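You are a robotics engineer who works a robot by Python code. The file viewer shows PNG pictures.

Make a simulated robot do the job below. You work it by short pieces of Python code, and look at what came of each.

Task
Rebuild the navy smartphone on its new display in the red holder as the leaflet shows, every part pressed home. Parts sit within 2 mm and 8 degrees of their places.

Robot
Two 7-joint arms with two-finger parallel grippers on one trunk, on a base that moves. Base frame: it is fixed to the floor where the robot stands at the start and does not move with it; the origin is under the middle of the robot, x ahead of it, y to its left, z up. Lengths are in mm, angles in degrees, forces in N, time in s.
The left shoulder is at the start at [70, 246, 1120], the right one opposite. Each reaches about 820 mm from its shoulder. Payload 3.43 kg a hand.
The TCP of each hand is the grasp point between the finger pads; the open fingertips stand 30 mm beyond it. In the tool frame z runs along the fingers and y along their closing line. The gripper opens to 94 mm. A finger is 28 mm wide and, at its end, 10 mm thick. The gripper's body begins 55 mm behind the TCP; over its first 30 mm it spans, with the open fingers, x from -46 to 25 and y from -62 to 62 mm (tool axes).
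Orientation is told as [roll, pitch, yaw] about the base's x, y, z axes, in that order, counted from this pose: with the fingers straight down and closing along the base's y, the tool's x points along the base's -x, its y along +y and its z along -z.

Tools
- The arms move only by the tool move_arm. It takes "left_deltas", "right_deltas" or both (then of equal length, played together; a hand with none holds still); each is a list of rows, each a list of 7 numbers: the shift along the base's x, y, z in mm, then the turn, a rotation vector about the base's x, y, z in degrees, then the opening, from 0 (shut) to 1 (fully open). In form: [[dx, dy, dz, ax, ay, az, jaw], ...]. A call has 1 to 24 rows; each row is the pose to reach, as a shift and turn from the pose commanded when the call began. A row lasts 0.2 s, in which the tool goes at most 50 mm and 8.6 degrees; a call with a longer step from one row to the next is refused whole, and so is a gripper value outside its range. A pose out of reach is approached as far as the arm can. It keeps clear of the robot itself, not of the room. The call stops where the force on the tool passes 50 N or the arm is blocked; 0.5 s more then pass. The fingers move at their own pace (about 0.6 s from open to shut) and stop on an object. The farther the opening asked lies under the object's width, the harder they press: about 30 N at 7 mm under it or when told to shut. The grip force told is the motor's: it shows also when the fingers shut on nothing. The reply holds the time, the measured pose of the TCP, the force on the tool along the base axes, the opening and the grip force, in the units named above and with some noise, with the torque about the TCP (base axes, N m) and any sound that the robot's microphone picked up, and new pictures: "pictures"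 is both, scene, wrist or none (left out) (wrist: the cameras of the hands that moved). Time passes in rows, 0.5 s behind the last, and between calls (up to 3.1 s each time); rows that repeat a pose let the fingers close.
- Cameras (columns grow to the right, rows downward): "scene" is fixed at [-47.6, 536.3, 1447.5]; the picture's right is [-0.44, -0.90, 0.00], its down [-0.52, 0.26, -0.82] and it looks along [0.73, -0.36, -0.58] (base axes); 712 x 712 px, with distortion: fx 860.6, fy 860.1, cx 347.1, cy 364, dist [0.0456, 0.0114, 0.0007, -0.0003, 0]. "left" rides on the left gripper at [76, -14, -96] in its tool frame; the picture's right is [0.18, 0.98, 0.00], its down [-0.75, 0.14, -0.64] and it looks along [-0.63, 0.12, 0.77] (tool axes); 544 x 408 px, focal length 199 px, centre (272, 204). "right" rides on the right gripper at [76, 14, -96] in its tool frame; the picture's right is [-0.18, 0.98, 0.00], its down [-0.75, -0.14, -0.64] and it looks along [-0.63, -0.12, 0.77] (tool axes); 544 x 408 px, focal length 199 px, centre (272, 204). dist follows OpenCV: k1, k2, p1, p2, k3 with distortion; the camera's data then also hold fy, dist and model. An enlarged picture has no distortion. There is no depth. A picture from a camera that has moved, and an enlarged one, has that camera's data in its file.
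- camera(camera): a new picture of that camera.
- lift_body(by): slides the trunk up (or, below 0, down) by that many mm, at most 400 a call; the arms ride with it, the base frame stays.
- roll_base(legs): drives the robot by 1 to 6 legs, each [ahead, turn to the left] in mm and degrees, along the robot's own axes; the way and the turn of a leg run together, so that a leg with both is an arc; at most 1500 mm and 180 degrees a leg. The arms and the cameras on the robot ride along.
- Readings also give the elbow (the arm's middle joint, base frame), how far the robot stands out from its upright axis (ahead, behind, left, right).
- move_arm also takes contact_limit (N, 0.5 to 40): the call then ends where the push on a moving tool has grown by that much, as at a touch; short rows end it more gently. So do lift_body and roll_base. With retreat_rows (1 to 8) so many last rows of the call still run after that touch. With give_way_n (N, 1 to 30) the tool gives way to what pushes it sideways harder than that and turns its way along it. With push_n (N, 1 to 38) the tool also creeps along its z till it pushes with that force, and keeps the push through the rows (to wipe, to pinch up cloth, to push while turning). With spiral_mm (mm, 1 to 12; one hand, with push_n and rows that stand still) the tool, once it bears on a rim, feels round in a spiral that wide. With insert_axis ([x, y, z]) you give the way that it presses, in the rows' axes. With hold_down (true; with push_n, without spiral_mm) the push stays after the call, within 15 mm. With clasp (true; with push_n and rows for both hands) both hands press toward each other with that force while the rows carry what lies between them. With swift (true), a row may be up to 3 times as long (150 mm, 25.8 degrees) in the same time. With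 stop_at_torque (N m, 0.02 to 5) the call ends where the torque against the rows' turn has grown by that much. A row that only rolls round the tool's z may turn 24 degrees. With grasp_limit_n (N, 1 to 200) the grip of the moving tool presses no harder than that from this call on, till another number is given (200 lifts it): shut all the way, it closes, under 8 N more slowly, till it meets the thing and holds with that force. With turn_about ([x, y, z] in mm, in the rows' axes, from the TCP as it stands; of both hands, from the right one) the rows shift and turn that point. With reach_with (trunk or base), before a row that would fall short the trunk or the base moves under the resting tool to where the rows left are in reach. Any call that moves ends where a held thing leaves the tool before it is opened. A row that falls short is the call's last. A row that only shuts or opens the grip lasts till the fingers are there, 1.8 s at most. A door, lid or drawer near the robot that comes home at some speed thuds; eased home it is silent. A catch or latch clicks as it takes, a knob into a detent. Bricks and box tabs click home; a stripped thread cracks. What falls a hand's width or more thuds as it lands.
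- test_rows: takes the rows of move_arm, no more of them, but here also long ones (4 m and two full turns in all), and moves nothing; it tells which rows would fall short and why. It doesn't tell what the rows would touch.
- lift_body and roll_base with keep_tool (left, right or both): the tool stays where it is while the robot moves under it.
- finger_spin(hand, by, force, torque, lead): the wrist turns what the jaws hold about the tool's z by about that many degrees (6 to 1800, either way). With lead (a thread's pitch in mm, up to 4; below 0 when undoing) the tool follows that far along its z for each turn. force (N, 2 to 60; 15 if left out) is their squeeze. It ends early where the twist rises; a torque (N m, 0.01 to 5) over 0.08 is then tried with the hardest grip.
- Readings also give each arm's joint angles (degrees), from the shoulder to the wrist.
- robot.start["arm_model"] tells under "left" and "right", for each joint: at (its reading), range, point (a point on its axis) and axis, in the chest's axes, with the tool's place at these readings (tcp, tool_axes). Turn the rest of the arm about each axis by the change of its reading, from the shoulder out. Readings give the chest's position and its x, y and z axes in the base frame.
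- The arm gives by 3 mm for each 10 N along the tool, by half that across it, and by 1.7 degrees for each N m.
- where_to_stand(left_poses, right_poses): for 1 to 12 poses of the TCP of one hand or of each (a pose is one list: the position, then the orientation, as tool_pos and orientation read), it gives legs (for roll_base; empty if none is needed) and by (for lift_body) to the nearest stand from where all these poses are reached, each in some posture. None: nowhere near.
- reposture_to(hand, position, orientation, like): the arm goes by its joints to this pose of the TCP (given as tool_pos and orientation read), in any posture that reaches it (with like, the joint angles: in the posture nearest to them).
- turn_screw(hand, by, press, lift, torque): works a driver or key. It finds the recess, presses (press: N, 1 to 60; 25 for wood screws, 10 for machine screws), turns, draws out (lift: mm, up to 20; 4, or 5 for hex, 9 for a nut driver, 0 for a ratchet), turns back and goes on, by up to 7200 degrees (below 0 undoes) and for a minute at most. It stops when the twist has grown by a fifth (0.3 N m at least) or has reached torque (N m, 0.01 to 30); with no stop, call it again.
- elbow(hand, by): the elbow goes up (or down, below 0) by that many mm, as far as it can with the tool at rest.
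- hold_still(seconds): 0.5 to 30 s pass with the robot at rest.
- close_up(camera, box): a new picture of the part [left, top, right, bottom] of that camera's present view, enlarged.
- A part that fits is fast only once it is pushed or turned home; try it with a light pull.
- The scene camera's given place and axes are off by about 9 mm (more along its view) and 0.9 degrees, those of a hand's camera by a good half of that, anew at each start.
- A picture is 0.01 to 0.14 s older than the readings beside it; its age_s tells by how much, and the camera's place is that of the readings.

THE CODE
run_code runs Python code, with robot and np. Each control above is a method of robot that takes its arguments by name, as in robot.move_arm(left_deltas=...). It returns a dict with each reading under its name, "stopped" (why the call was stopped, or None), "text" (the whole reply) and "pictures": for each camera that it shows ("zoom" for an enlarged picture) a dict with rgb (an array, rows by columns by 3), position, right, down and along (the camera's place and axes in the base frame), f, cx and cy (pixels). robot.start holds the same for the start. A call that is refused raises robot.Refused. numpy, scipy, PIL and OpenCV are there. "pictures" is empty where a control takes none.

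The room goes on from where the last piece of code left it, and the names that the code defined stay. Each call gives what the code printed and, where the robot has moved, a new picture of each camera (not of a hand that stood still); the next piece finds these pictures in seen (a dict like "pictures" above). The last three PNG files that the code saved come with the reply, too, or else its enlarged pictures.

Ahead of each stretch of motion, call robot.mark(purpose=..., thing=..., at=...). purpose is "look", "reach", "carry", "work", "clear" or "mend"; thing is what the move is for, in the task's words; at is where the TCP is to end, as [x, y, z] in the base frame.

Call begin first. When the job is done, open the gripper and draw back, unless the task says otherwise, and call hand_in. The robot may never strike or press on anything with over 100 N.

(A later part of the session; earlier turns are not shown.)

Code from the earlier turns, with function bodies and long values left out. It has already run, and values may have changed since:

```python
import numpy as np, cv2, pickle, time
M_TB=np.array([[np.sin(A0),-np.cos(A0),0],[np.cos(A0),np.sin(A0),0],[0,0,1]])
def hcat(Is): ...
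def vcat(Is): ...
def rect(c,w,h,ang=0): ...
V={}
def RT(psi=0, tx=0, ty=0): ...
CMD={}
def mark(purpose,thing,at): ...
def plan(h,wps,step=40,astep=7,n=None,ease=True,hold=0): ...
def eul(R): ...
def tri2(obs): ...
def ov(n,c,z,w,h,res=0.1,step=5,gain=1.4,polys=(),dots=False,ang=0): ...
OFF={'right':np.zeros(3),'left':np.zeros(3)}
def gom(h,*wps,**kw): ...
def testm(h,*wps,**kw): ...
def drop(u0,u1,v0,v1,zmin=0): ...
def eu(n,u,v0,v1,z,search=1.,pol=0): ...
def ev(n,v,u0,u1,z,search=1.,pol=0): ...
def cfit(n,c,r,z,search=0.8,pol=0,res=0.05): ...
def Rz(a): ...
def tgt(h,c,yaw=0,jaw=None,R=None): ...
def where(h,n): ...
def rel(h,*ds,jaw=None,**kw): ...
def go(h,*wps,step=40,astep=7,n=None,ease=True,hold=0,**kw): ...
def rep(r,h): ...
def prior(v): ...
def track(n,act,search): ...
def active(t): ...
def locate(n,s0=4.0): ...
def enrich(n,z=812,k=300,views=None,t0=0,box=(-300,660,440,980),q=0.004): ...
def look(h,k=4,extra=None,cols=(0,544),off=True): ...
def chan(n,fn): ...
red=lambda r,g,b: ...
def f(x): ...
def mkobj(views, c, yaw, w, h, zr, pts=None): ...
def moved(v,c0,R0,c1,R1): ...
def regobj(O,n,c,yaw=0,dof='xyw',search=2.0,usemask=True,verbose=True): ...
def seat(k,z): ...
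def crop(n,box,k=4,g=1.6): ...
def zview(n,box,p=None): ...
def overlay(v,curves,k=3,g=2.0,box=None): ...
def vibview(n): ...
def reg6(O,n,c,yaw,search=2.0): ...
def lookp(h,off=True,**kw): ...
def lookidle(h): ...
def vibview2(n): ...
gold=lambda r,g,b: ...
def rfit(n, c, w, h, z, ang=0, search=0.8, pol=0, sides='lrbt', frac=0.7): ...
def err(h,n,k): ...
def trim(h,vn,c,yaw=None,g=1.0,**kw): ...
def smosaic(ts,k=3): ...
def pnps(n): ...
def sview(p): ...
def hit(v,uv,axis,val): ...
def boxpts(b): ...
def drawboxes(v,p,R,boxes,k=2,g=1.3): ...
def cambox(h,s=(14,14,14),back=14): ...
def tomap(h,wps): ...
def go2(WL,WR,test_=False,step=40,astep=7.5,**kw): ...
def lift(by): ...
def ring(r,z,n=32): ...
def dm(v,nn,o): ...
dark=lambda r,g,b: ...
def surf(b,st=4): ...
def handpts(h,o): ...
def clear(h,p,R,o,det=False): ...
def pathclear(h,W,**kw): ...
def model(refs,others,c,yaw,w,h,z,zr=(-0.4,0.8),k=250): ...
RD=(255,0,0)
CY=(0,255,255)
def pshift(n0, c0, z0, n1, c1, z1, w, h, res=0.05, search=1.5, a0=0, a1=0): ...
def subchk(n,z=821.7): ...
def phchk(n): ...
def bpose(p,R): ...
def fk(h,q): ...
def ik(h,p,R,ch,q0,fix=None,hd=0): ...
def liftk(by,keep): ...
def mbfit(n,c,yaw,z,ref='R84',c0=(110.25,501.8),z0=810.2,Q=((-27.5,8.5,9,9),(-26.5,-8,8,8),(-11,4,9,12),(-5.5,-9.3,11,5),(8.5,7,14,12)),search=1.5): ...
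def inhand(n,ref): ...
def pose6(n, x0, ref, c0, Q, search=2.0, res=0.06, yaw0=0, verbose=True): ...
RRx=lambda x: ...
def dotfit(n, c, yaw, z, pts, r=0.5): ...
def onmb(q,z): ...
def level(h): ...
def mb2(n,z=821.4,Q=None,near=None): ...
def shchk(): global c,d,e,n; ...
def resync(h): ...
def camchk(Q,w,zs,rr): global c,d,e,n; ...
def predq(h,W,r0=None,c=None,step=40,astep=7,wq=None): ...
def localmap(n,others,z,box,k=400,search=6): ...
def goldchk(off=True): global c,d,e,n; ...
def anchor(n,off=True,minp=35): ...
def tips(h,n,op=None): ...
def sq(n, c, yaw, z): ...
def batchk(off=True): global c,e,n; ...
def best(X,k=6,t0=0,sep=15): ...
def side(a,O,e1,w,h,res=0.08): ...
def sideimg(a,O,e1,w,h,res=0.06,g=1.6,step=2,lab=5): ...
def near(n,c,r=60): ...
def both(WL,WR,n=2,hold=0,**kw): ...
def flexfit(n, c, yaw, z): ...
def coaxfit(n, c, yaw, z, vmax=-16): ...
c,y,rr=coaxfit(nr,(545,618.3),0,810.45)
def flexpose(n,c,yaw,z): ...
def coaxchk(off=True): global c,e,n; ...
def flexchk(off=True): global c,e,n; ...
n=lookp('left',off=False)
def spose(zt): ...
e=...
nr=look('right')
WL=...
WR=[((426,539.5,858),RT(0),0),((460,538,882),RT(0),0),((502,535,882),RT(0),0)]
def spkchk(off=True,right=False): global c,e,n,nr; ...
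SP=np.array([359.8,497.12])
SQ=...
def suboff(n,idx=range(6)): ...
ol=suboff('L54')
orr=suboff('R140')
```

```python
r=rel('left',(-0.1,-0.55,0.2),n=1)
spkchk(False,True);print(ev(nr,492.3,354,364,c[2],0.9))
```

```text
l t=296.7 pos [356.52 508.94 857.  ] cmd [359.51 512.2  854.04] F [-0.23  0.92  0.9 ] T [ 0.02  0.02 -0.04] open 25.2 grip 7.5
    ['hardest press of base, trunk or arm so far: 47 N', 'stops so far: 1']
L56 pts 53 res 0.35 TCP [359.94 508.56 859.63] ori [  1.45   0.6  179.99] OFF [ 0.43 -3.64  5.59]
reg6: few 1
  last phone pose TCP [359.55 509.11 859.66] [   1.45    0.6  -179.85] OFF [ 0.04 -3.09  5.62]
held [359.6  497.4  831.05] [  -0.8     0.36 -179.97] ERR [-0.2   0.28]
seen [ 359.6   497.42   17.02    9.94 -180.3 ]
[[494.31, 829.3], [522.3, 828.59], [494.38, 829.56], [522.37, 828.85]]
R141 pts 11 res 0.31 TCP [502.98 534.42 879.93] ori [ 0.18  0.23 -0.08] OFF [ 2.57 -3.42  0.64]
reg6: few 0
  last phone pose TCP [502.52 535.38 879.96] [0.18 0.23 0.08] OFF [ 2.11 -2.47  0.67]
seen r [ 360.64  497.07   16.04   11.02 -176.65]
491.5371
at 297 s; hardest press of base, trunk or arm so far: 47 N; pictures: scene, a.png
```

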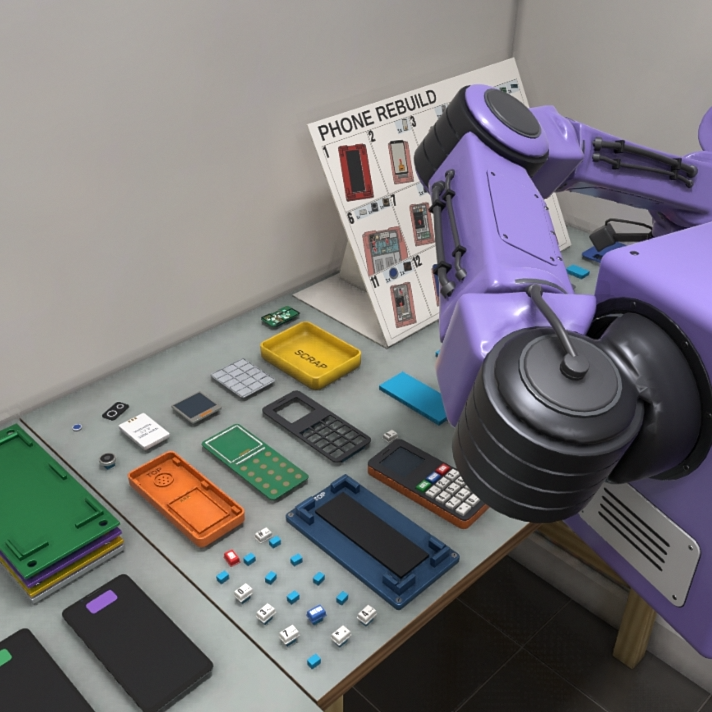

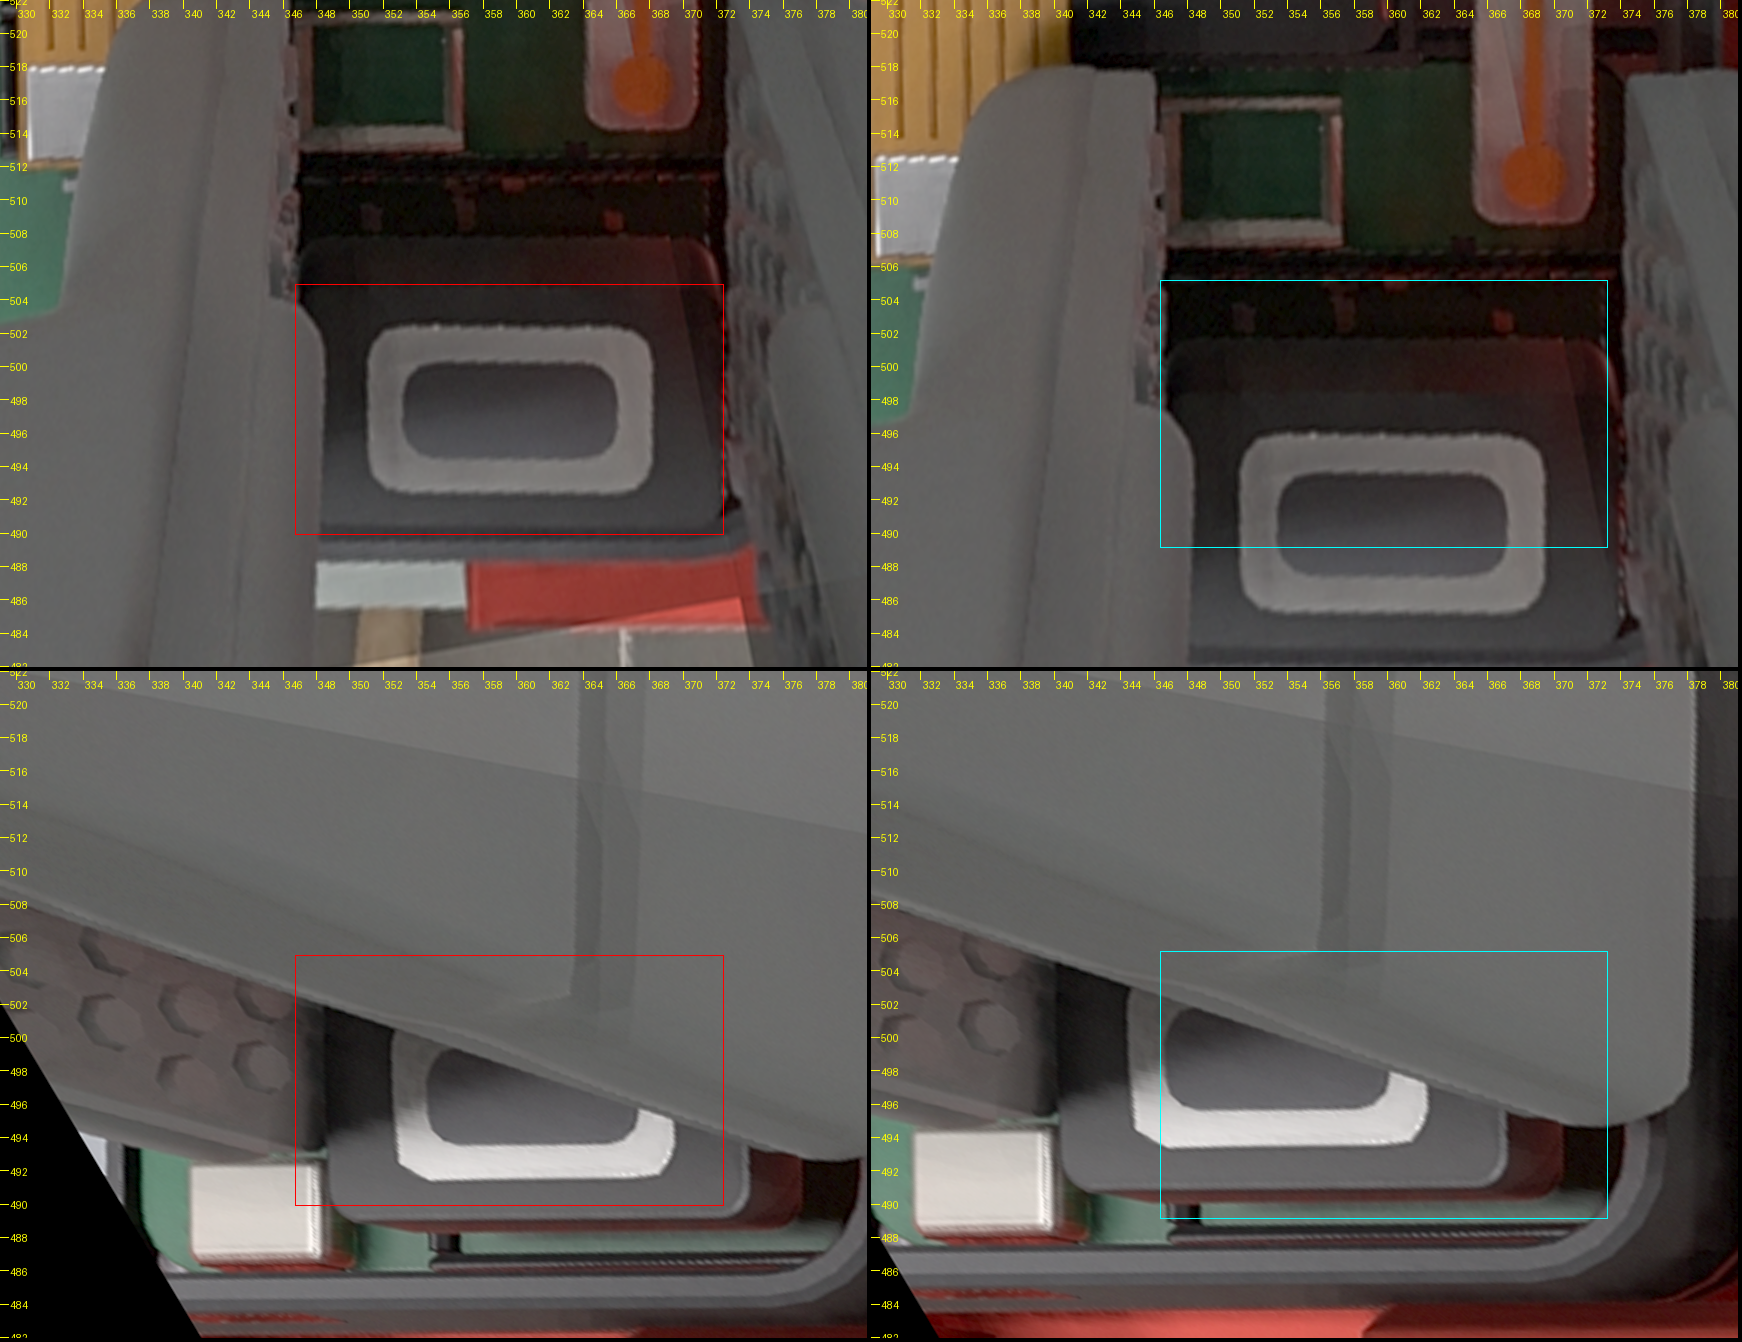

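```python
V['R141']['o'],V['R141']['R']=V['R140']['o'],V['R140']['R'];print(ev('R141',492.3,354,364,c[2],0.9))
mark('clear','speaker',(359.6,509,859.6))
r=rel('left',(0,0,0),jaw=30,n=1,hold=1,grasp_limit_n=200)
n=lookp('left');nr=lookp('right',off=False);V[nr]['o'],V[nr]['R']=V['R140']['o'],V['R140']['R']
for z in(825.6,826.7): print(z,rfit(n,SP,17,10.1,z,0,1.0,pol=1),ev(nr,492,354,364,z,1.2),eu(nr,351.3,495,499,z,1.4))
hcat([ov(n,(355,502),826,52,40,0.06,2,1.5,polys=[(rect(SP,25.7,14.7,0),CY)]),ov(nr,(355,502),826,52,40,0.06,2,1.5,polys=[(rect(SP,25.7,14.7,0),CY)])]).save('a.png')
```

```text
491.80612
l t=297.4 pos [356.74 508.97 856.9 ] cmd [359.51 512.2  854.04] F [-0.19 -0.25  0.  ] T [-0.02  0.01 -0.03] open 30.5 grip 0.1
    ['hardest press of base, trunk or arm so far: 47 N', 'stops so far: 1']
L57 pts 53 res 0.40 TCP [360.07 508.55 859.59] ori [   1.46    0.6  -180.  ] OFF [ 0.56 -3.65  5.54]
reg6: few 1
  last phone pose TCP [359.68 509.1  859.62] [   1.46    0.6  -179.84] OFF [ 0.17 -3.1   5.57]
R142 pts 13 res 0.26 TCP [503.59 533.91 881.96] ori [ 0.24  0.64 -0.76] OFF [ 3.18 -3.93  2.67]
reg6: few 0
  last phone pose TCP [503.13 534.87 881.99] [ 0.24  0.64 -0.6 ] OFF [ 2.72 -2.98  2.7 ]
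825.6 [360.13 495.9   17.24  10.23   0.06] 491.99805 350.01184
826.7 [360.05 496.74  17.09  10.14   0.06] 491.7496 350.99506
at 297 s; hardest press of base, trunk or arm so far: 47 N; pictures: scene, left, a.png
```

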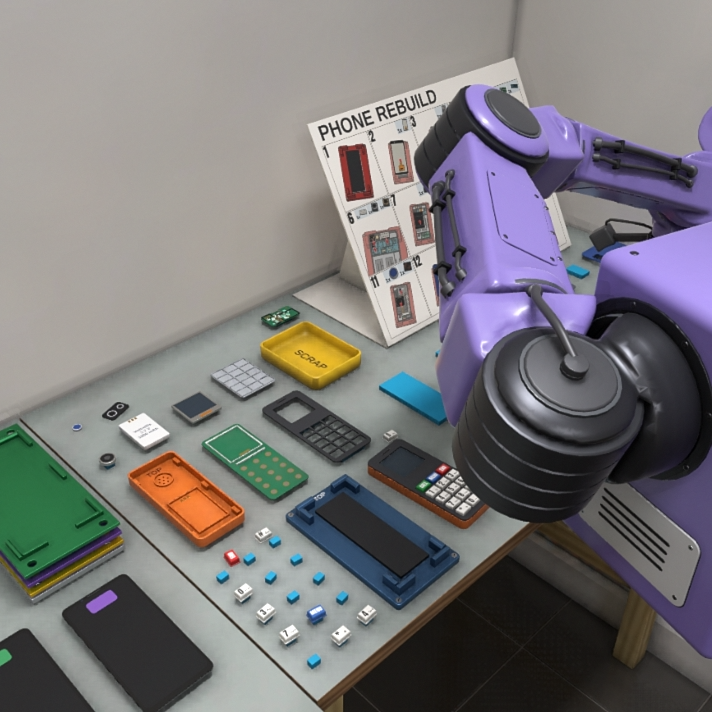

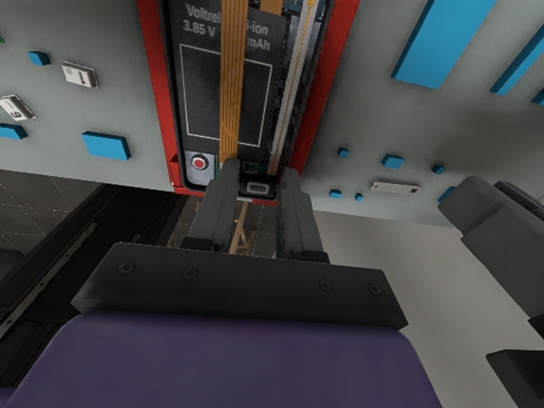

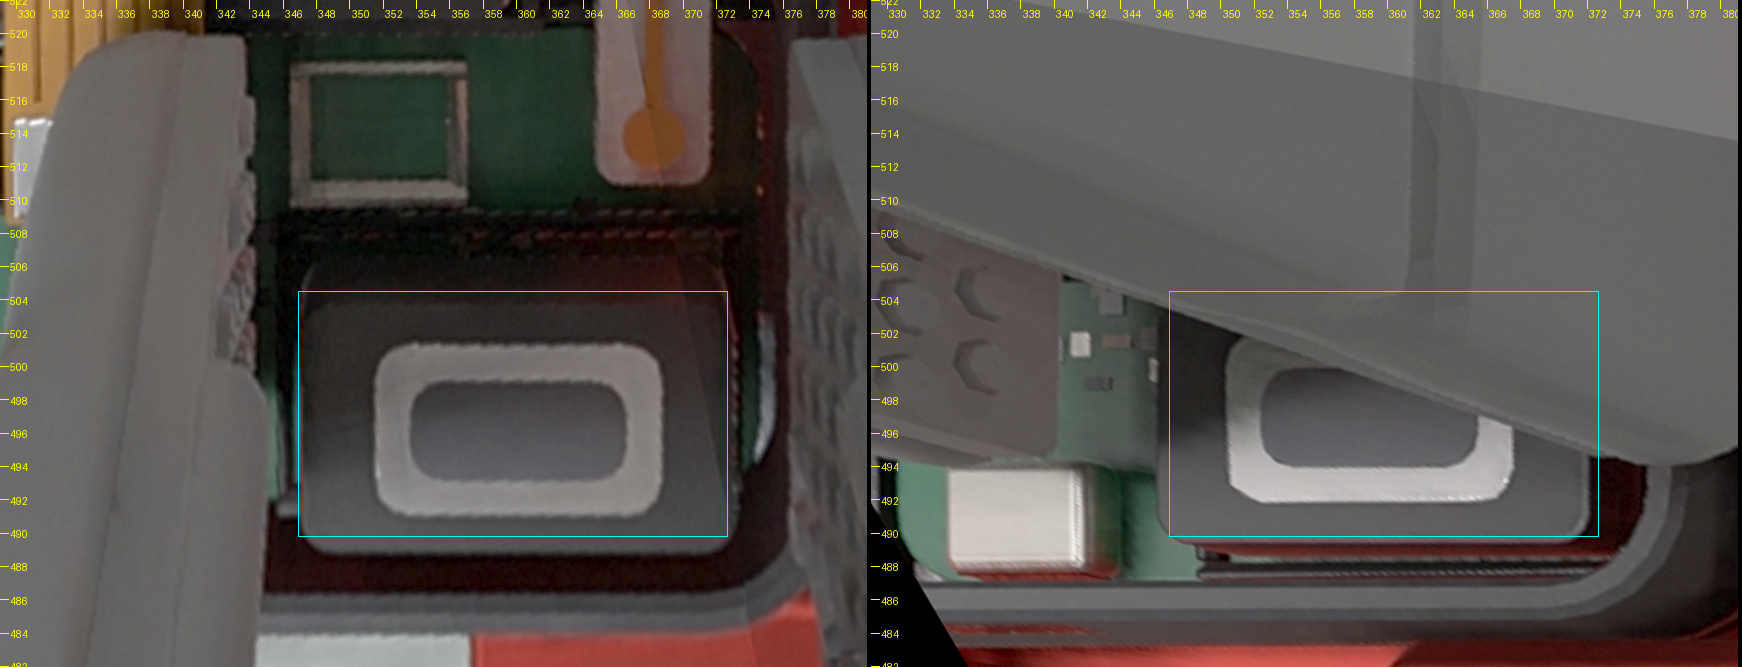

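```python
mark('work','speaker',(360,504,856.5))
W=[((359.9,506.5,860.6),RT(-180,0,-0.7),10),((359.9,504,860.4),RT(-180),0)]
testm('left',*W,n=3)
r=gom('left',*W,n=3,hold=1)
n=lookp('left',off=False);print(tips('left',n))
```

```text
3 every row is in reach
l t=298.4 pos [358.08 504.02 858.1 ] cmd [359.73 507.1  854.83] F [ 0.56  0.76 -0.5 ] T [0.   0.01 0.  ] open 0.0 grip 23.2
    ['hardest press of base, trunk or arm so far: 47 N', 'stops so far: 1']
L58 pts 53 res 0.33 TCP [360.58 503.48 860.28] ori [  0.36   0.12 180.  ] OFF [ 0.85 -3.62  5.46]
reg6: few 1
  last phone pose TCP [360.2  504.03 860.31] [   0.36    0.12 -179.84] OFF [ 0.47 -3.07  5.49]
[[360.3  489.84 829.8 ]
 [360.23 517.84 829.63]
 [360.3  489.84 829.8 ]
 [360.23 517.84 829.63]]
at 298 s; hardest press of base, trunk or arm so far: 47 N; pictures: scene, left, 2956_zoom.png, 2957_zoom.png, 2958_zoom.png
```

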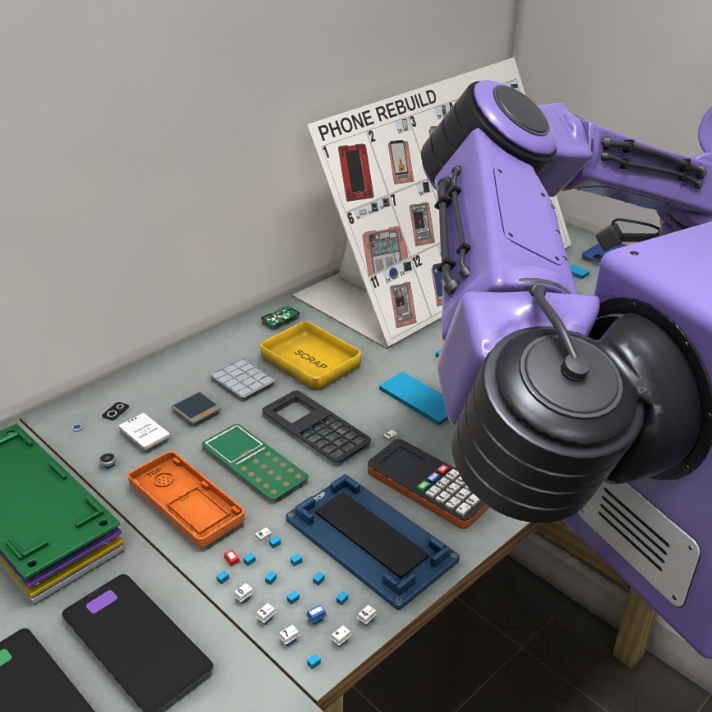

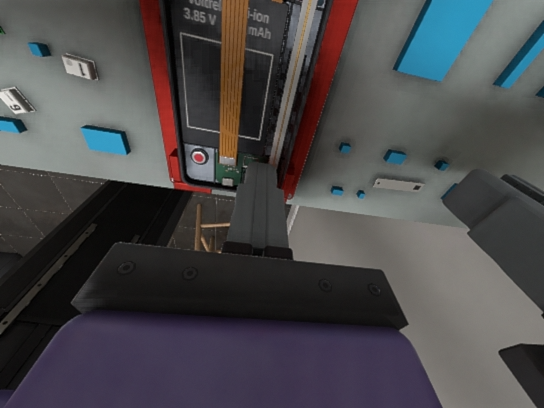

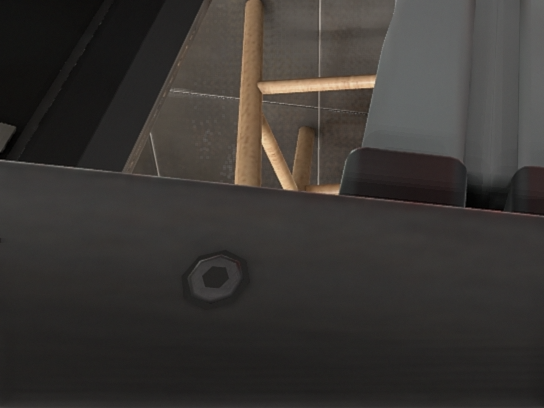

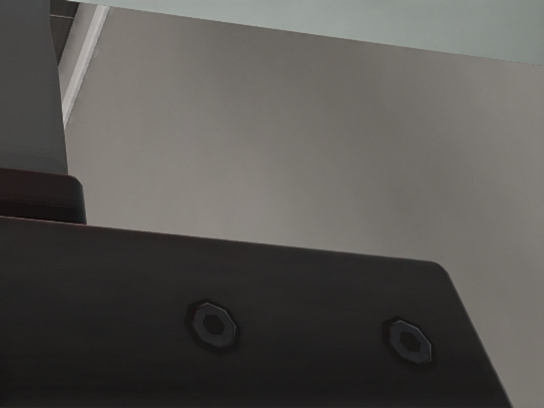

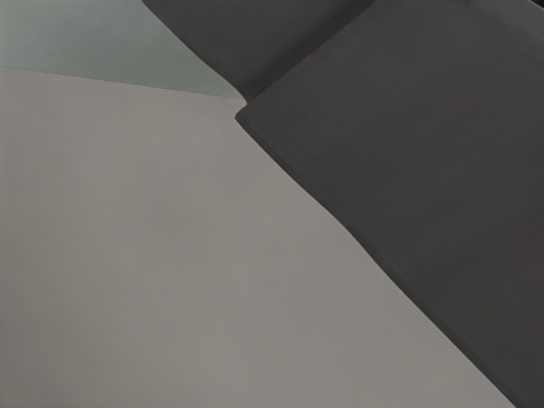

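```python
r=rel('left',(-0.1,0,-10.5),n=5,contact_limit=15)
n=lookp('left',off=False);print(tips('left',n))
ov(n,(345,505),823,70,50,0.08,5,1.5).save('a.png')
```

```text
l t=300.2 pos [356.99 505.21 854.2 ] cmd [359.7 507.1 851.4] F [ 0.06 -0.13  1.9 ] T [ 0.03 -0.05 -0.01] open 0.0 grip 23.2
    ['heard: snap', 'hardest press of base, trunk or arm so far: 47 N', 'stops so far: 1', "stopped in row 5 (left hand): the force on the tool changed by as much as was asked; the commanded pose now lies on the row's line, as far along as the tool got"]
L59 pts 48 res 0.44 TCP [360.33 503.96 856.25] ori [  0.36   0.1  179.98] OFF [ 0.63 -3.14  4.85]
reg6: few 1
  last phone pose TCP [359.95 504.51 856.28] [   0.36    0.1  -179.86] OFF [ 0.25 -2.59  4.88]
[[360.04 490.32 825.77]
 [359.97 518.32 825.6 ]
 [360.04 490.32 825.77]
 [359.97 518.32 825.6 ]]
at 300 s; hardest press of base, trunk or arm so far: 47 N; pictures: scene, left, a.png
```

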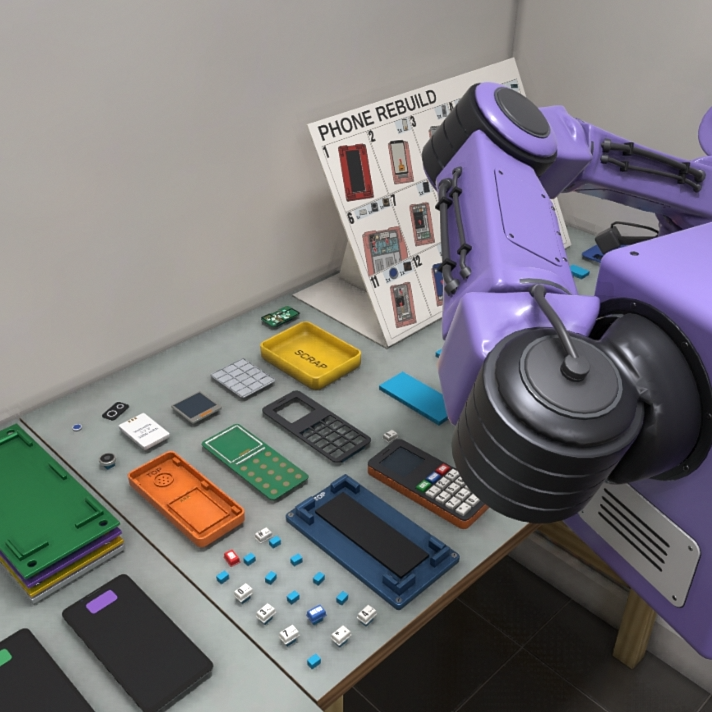

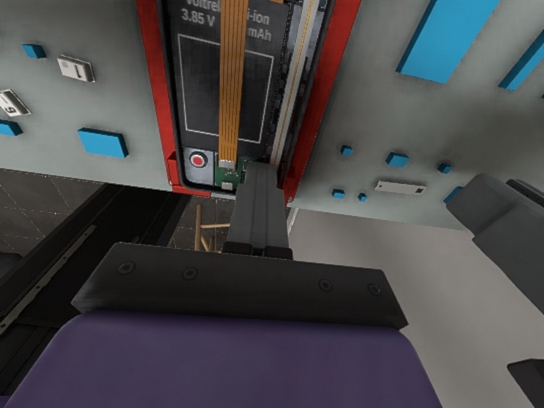

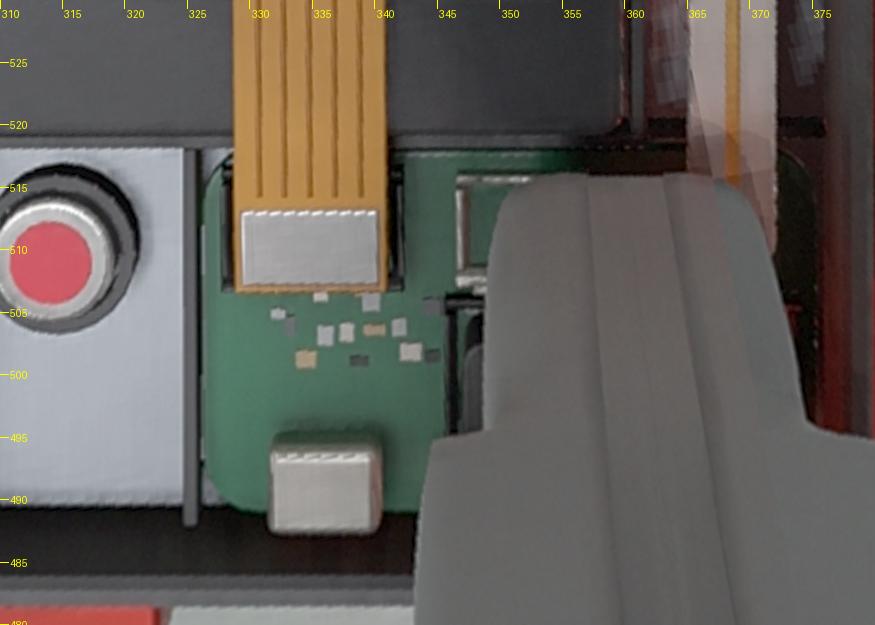

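```python
vf=best((-211,910.5,804),4);vg=best((-162.5,907,804),4);va=best((451,713,811),5);vb=best((490,503,805),5);vk=best((383,729,804),4)
vcat([hcat([ov(a,(-211,910.5),804,20,20,0.05,2,1.5) for a in vf[:4]]),hcat([ov(a,(-162.5,907),804,40,30,0.1,5,1.5) for a in vg[:4]])]).save('a.png')
vcat([hcat([ov(a,(451,713),810.7,64,60,0.1,5,1.5) for a in va[:3]]),hcat([ov(a,(490,503),805,64,24,0.1,5,1.5) for a in vb[:3]]),hcat([ov(a,(383,729),804.2,64,60,0.1,5,1.5) for a in vk[:3]])]).save('b.png')
import os;print([f for f in os.listdir('.') if f.startswith('lf')],os.getcwd())
```

```text
L8 0.105 [-203.  885.  928.]
L6 0.117 [-203.  887.  944.]
L53 0.138 [-155.  850.  927.]
L4 0.182 [-196.  853. 1017.]
L53 0.157 [-155.  850.  927.]
L4 0.233 [-196.  853. 1017.]
L5 0.253 [-196.  853. 1041.]
L2 0.509 [ -26.  750. 1219.]
L32 0.128 [341. 702. 948.]
R114 0.223 [520. 590. 942.]
R108 0.246 [522. 582. 974.]
R111 0.265 [ 521.  582. 1000.]
R39 0.268 [325. 471. 974.]
R56 0.128 [338. 483. 951.]
R114 0.139 [520. 590. 942.]
R9 0.156 [323. 492. 935.]
R108 0.163 [522. 582. 974.]
R132 0.166 [362. 485. 946.]
L43 0.17 [181. 692. 996.]
L30 0.187 [277. 670. 949.]
R122 0.188 [407. 542. 948.]
R117 0.207 [400. 541. 965.]
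['lf1.png', 'lf2.png'] /workdir/runs/start0
at 300 s; hardest press of base, trunk or arm so far: 47 N; pictures: a.png, b.png
```

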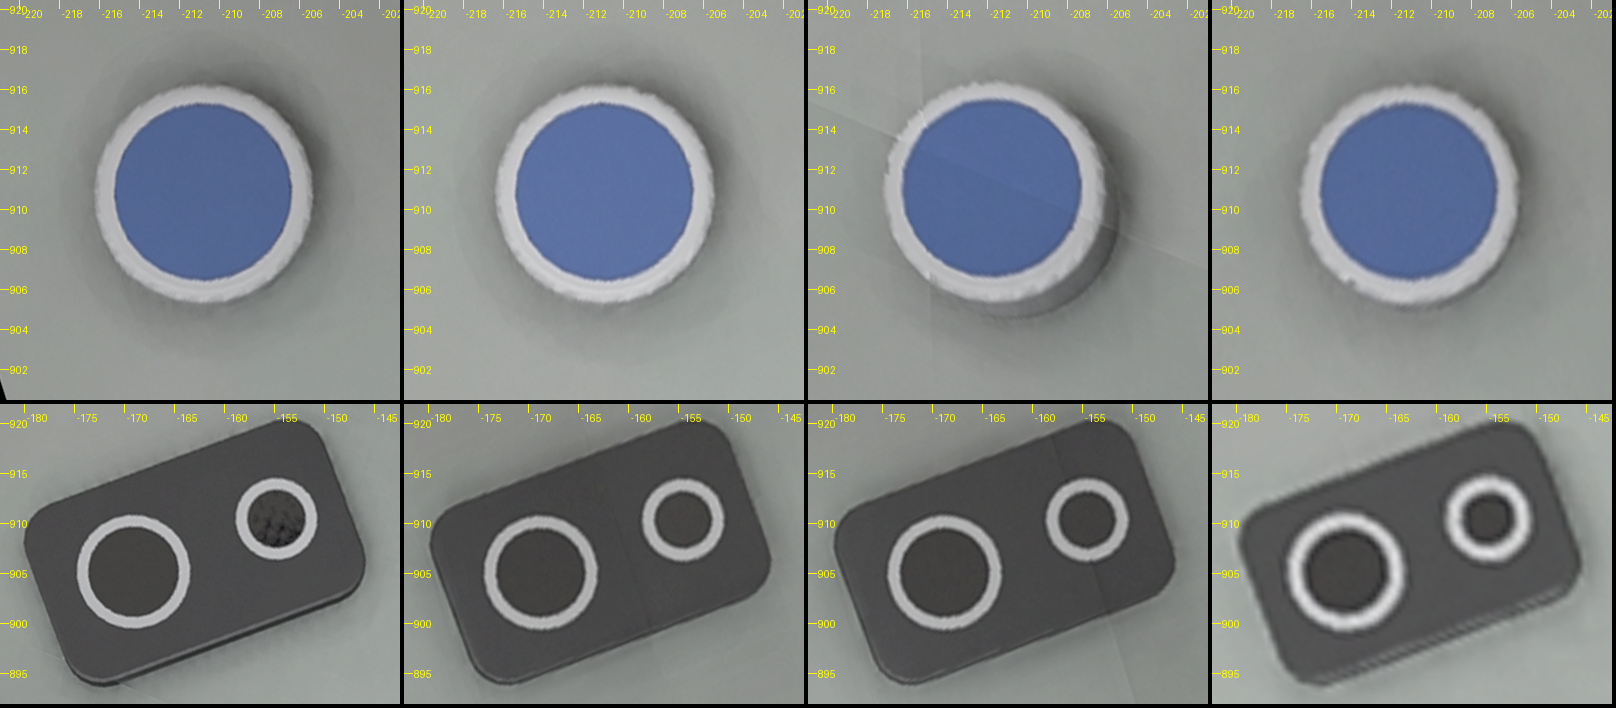

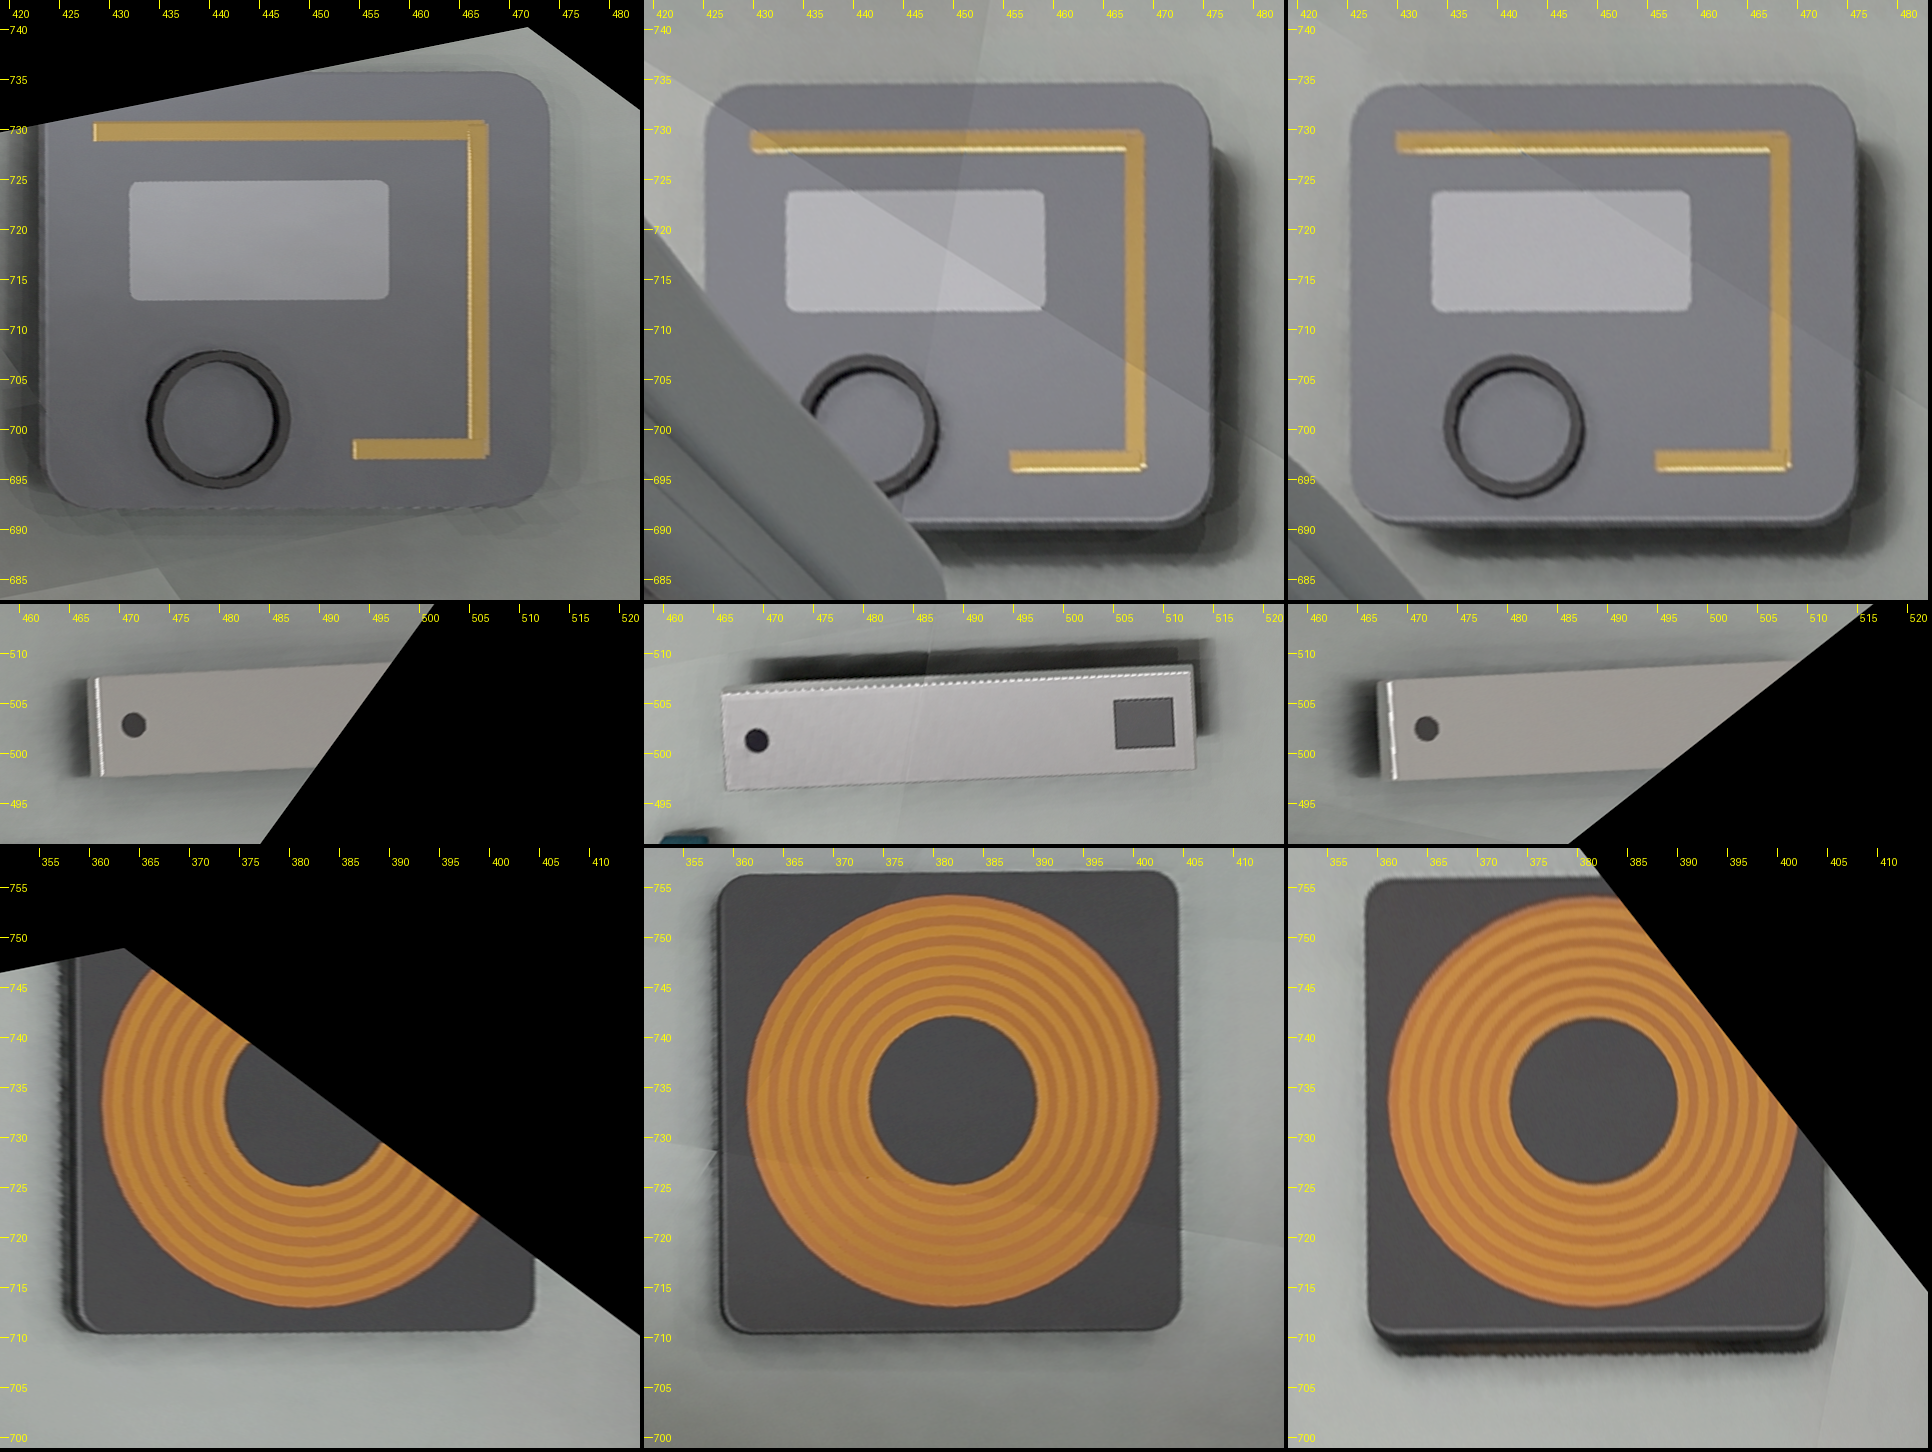

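```python
print(tri2([(a,np.r_[cfit(a,(-210.9,910.9),4.45,804,0.8)[:2],804]) for a in('L8','L53','L4','L51')]))
FP=np.array([-210.85,910.8]);CP=np.array([335.9,491.75])
OFF['left']=np.array([1.2,-4.2,4.6]);OFF['right']=np.array([2.0,-3.3,3.4])
t=tgt('right',np.r_[CP,833.5],0.07);print(t[0],eul(t[1]))
WL=[((358,507,876),RT(-179),0),((290,570,912),RT(-165),8),((70,760,920),RT(-125),16),((-170,892,892),RT(-92),17),((-210,910,858),RT(-90),17),((FP[0],FP[1],844),RT(-90),17)]
WR=[((490,532,883),RT(0),0),((420,518,886),RT(0),0),(t[0]+[6,1,12],t[1],0),(t[0],t[1],0)]
a,_=plan('left',tomap('left',WL),n=22);b,_=plan('right',tomap('right',WR),n=22)
print([round(float(np.linalg.norm((CMD['left']['p']+M_TB@np.array(x[:3])-CMD['right']['p']-M_TB@np.array(y[:3]))[:2]))) for x,y in zip(a,b)][:8])
print(predq('left',WL).round(0)[-2:],predq('right',WR).round(0)[-1:],min(pathclear('left',WL)))
go2(WL,WR,test_=True)
```

```text
(array([-210.94,  910.53,  805.28]), array([0.21, 0.27, 0.13, 0.22]))
[335.83 502.75 862.75] [0.17 0.09 0.15]
[141, 149, 168, 191, 213, 239, 266, 296]
[[-291.  600. 1158.  115.   49.   39.   65.  -36.  -83.  -47.]
 [-287.  606. 1145.  111.   48.   39.   63.  -37.  -80.  -50.]] [[ 346.  356. 1351.  159.   -2.   14.  138.   -3.  -24.   13.]] 18.3
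22 every row is in reach
at 300 s; hardest press of base, trunk or arm so far: 47 N; pictures: scene
```

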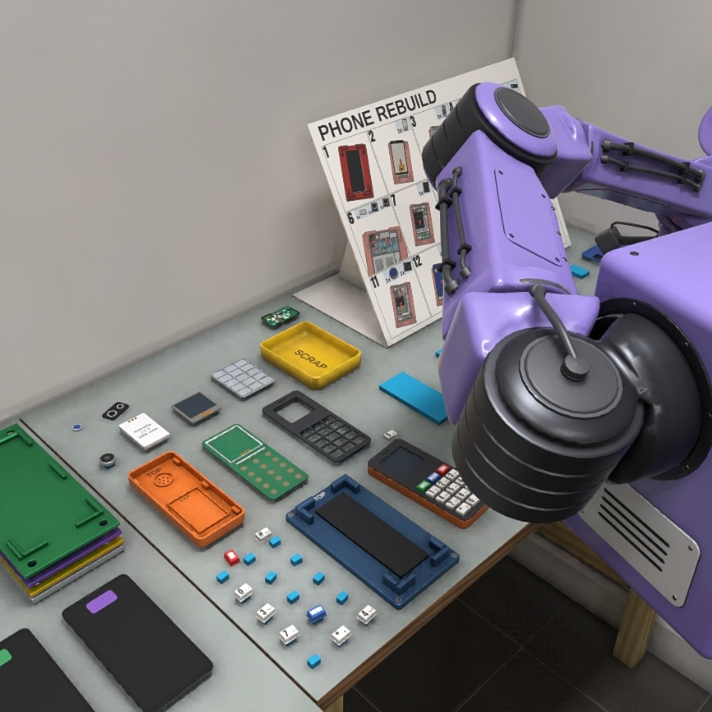

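```python
mark('carry','red cap',(335.8,502.7,856))
r=go2(WL,WR)
def capchk(off=True):
    global n,c,e
    n=lookp('right',off=off);c,e=where('right',n);print('held',c,e,'ERR',c[:2]-CP);print(tips('right',n)[:,1:].round(2).tolist())
    hcat([ov(n,(337,497),c[2],36,30,0.04,2,1.5,polys=[(rect(c[:2],12.9,7,e[2]),RD)]),ov(n,(337,497),823.6,36,30,0.04,2,1.5,polys=[(rect(CP,8.8,7,0),CY)])]).save('a.png')
capchk();suboff(n)
```

```text
l t=305.3 pos [-214.3   910.91  842.1 ] cmd [-212.05  915.    839.4 ] F [-0.23  0.6  -0.1 ] T [ 0.01 -0.03  0.  ] open 16.5 grip 0.0
    ['hardest press of base, trunk or arm so far: 47 N', 'stops so far: 1']
r t=305.3 pos [333.75 504.24 858.4 ] cmd [333.83 506.05 859.35] F [-1.05  0.34  0.1 ] T [ 0.01  0.01 -0.02] open 13.0 grip 7.9
    ['hardest press of base, trunk or arm so far: 47 N', 'stops so far: 1']
R143 pts 81 res 0.19 TCP [336.   502.54 861.01] ori [ 0.16  0.07 -0.24] OFF [ 2.16 -3.51  1.67]
reg6: few 0
  last phone pose TCP [335.63 503.03 861.04] [ 0.16  0.07 -0.08] OFF [ 1.79 -3.02  1.7 ]
held [335.66 492.02 831.8 ] [-0.01 -0.03 -0.16] ERR [-0.24  0.27]
[[517.1, 830.47], [489.1, 830.4], [517.12, 830.49], [489.12, 830.41]]
R143 [[1.2, -1.15, 0.13], [0.03, 1.2, 0.29], [0.3, 1.2, 0.24], [1.2, -0.42, 0.13], [0.18, -0.65, 0.57], [0.37, -0.29, 0.32]]
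at 305 s; hardest press of base, trunk or arm so far: 47 N; pictures: scene, right, left, a.png
```

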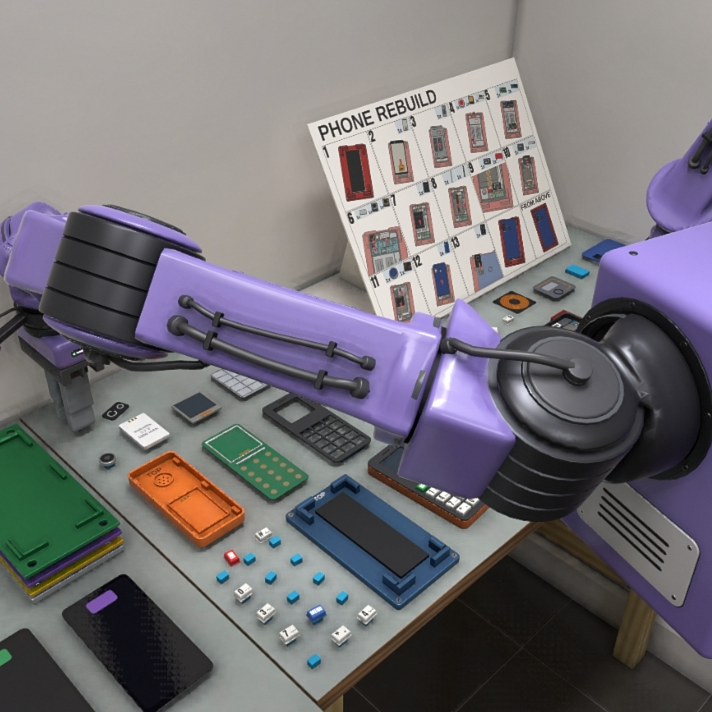

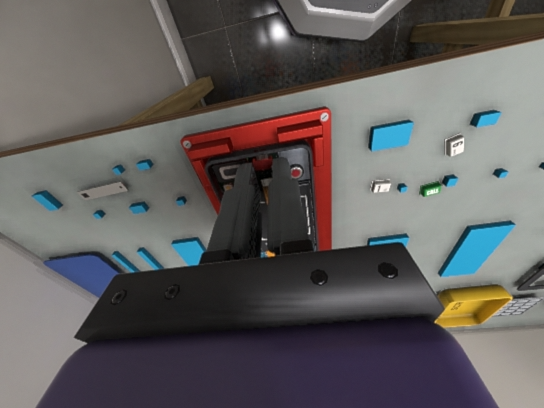

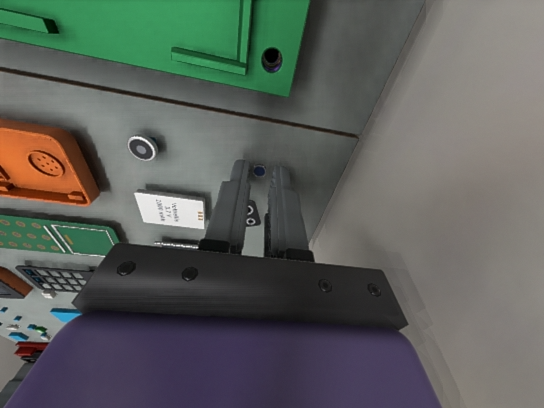

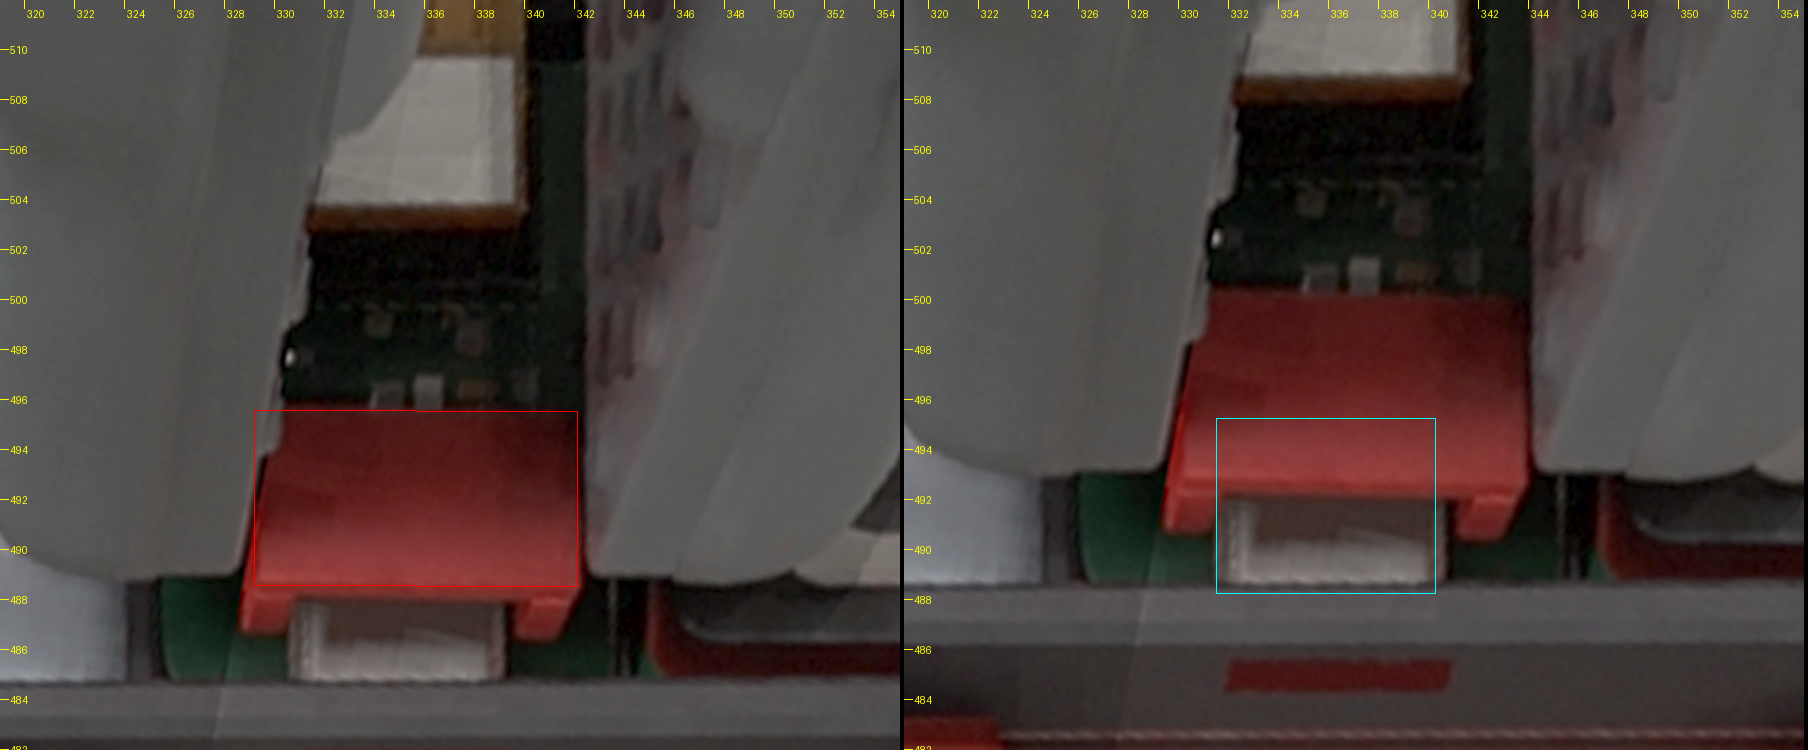

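```python
CP=np.array([336.25,491.7])
r=trim('right',n,np.r_[CP,827.7],None,n=3,contact_limit=3)
capchk(False)
```

```text
r t=306.2 pos [333.09 504.78 855.1 ] cmd [334.42 505.73 855.25] F [ 0.35 -0.22 -0.7 ] T [ 0.    0.01 -0.01] open 13.0 grip 8.3
    ['hardest press of base, trunk or arm so far: 47 N', 'stops so far: 1']
R144 pts 81 res 0.28 TCP [336.46 501.98 857.55] ori [ 0.16  0.1  -0.26] OFF [ 2.03 -3.75  2.31]
reg6: few 0
  last phone pose TCP [336.09 502.47 857.58] [ 0.16  0.1  -0.1 ] OFF [ 1.66 -3.26  2.34]
held [336.1  491.46 828.34] [-0.01  0.01 -0.17] ERR [-0.15 -0.24]
[[516.54, 827.01], [488.54, 826.93], [516.57, 827.03], [488.57, 826.96]]
at 306 s; hardest press of base, trunk or arm so far: 47 N; pictures: scene, right, a.png
```

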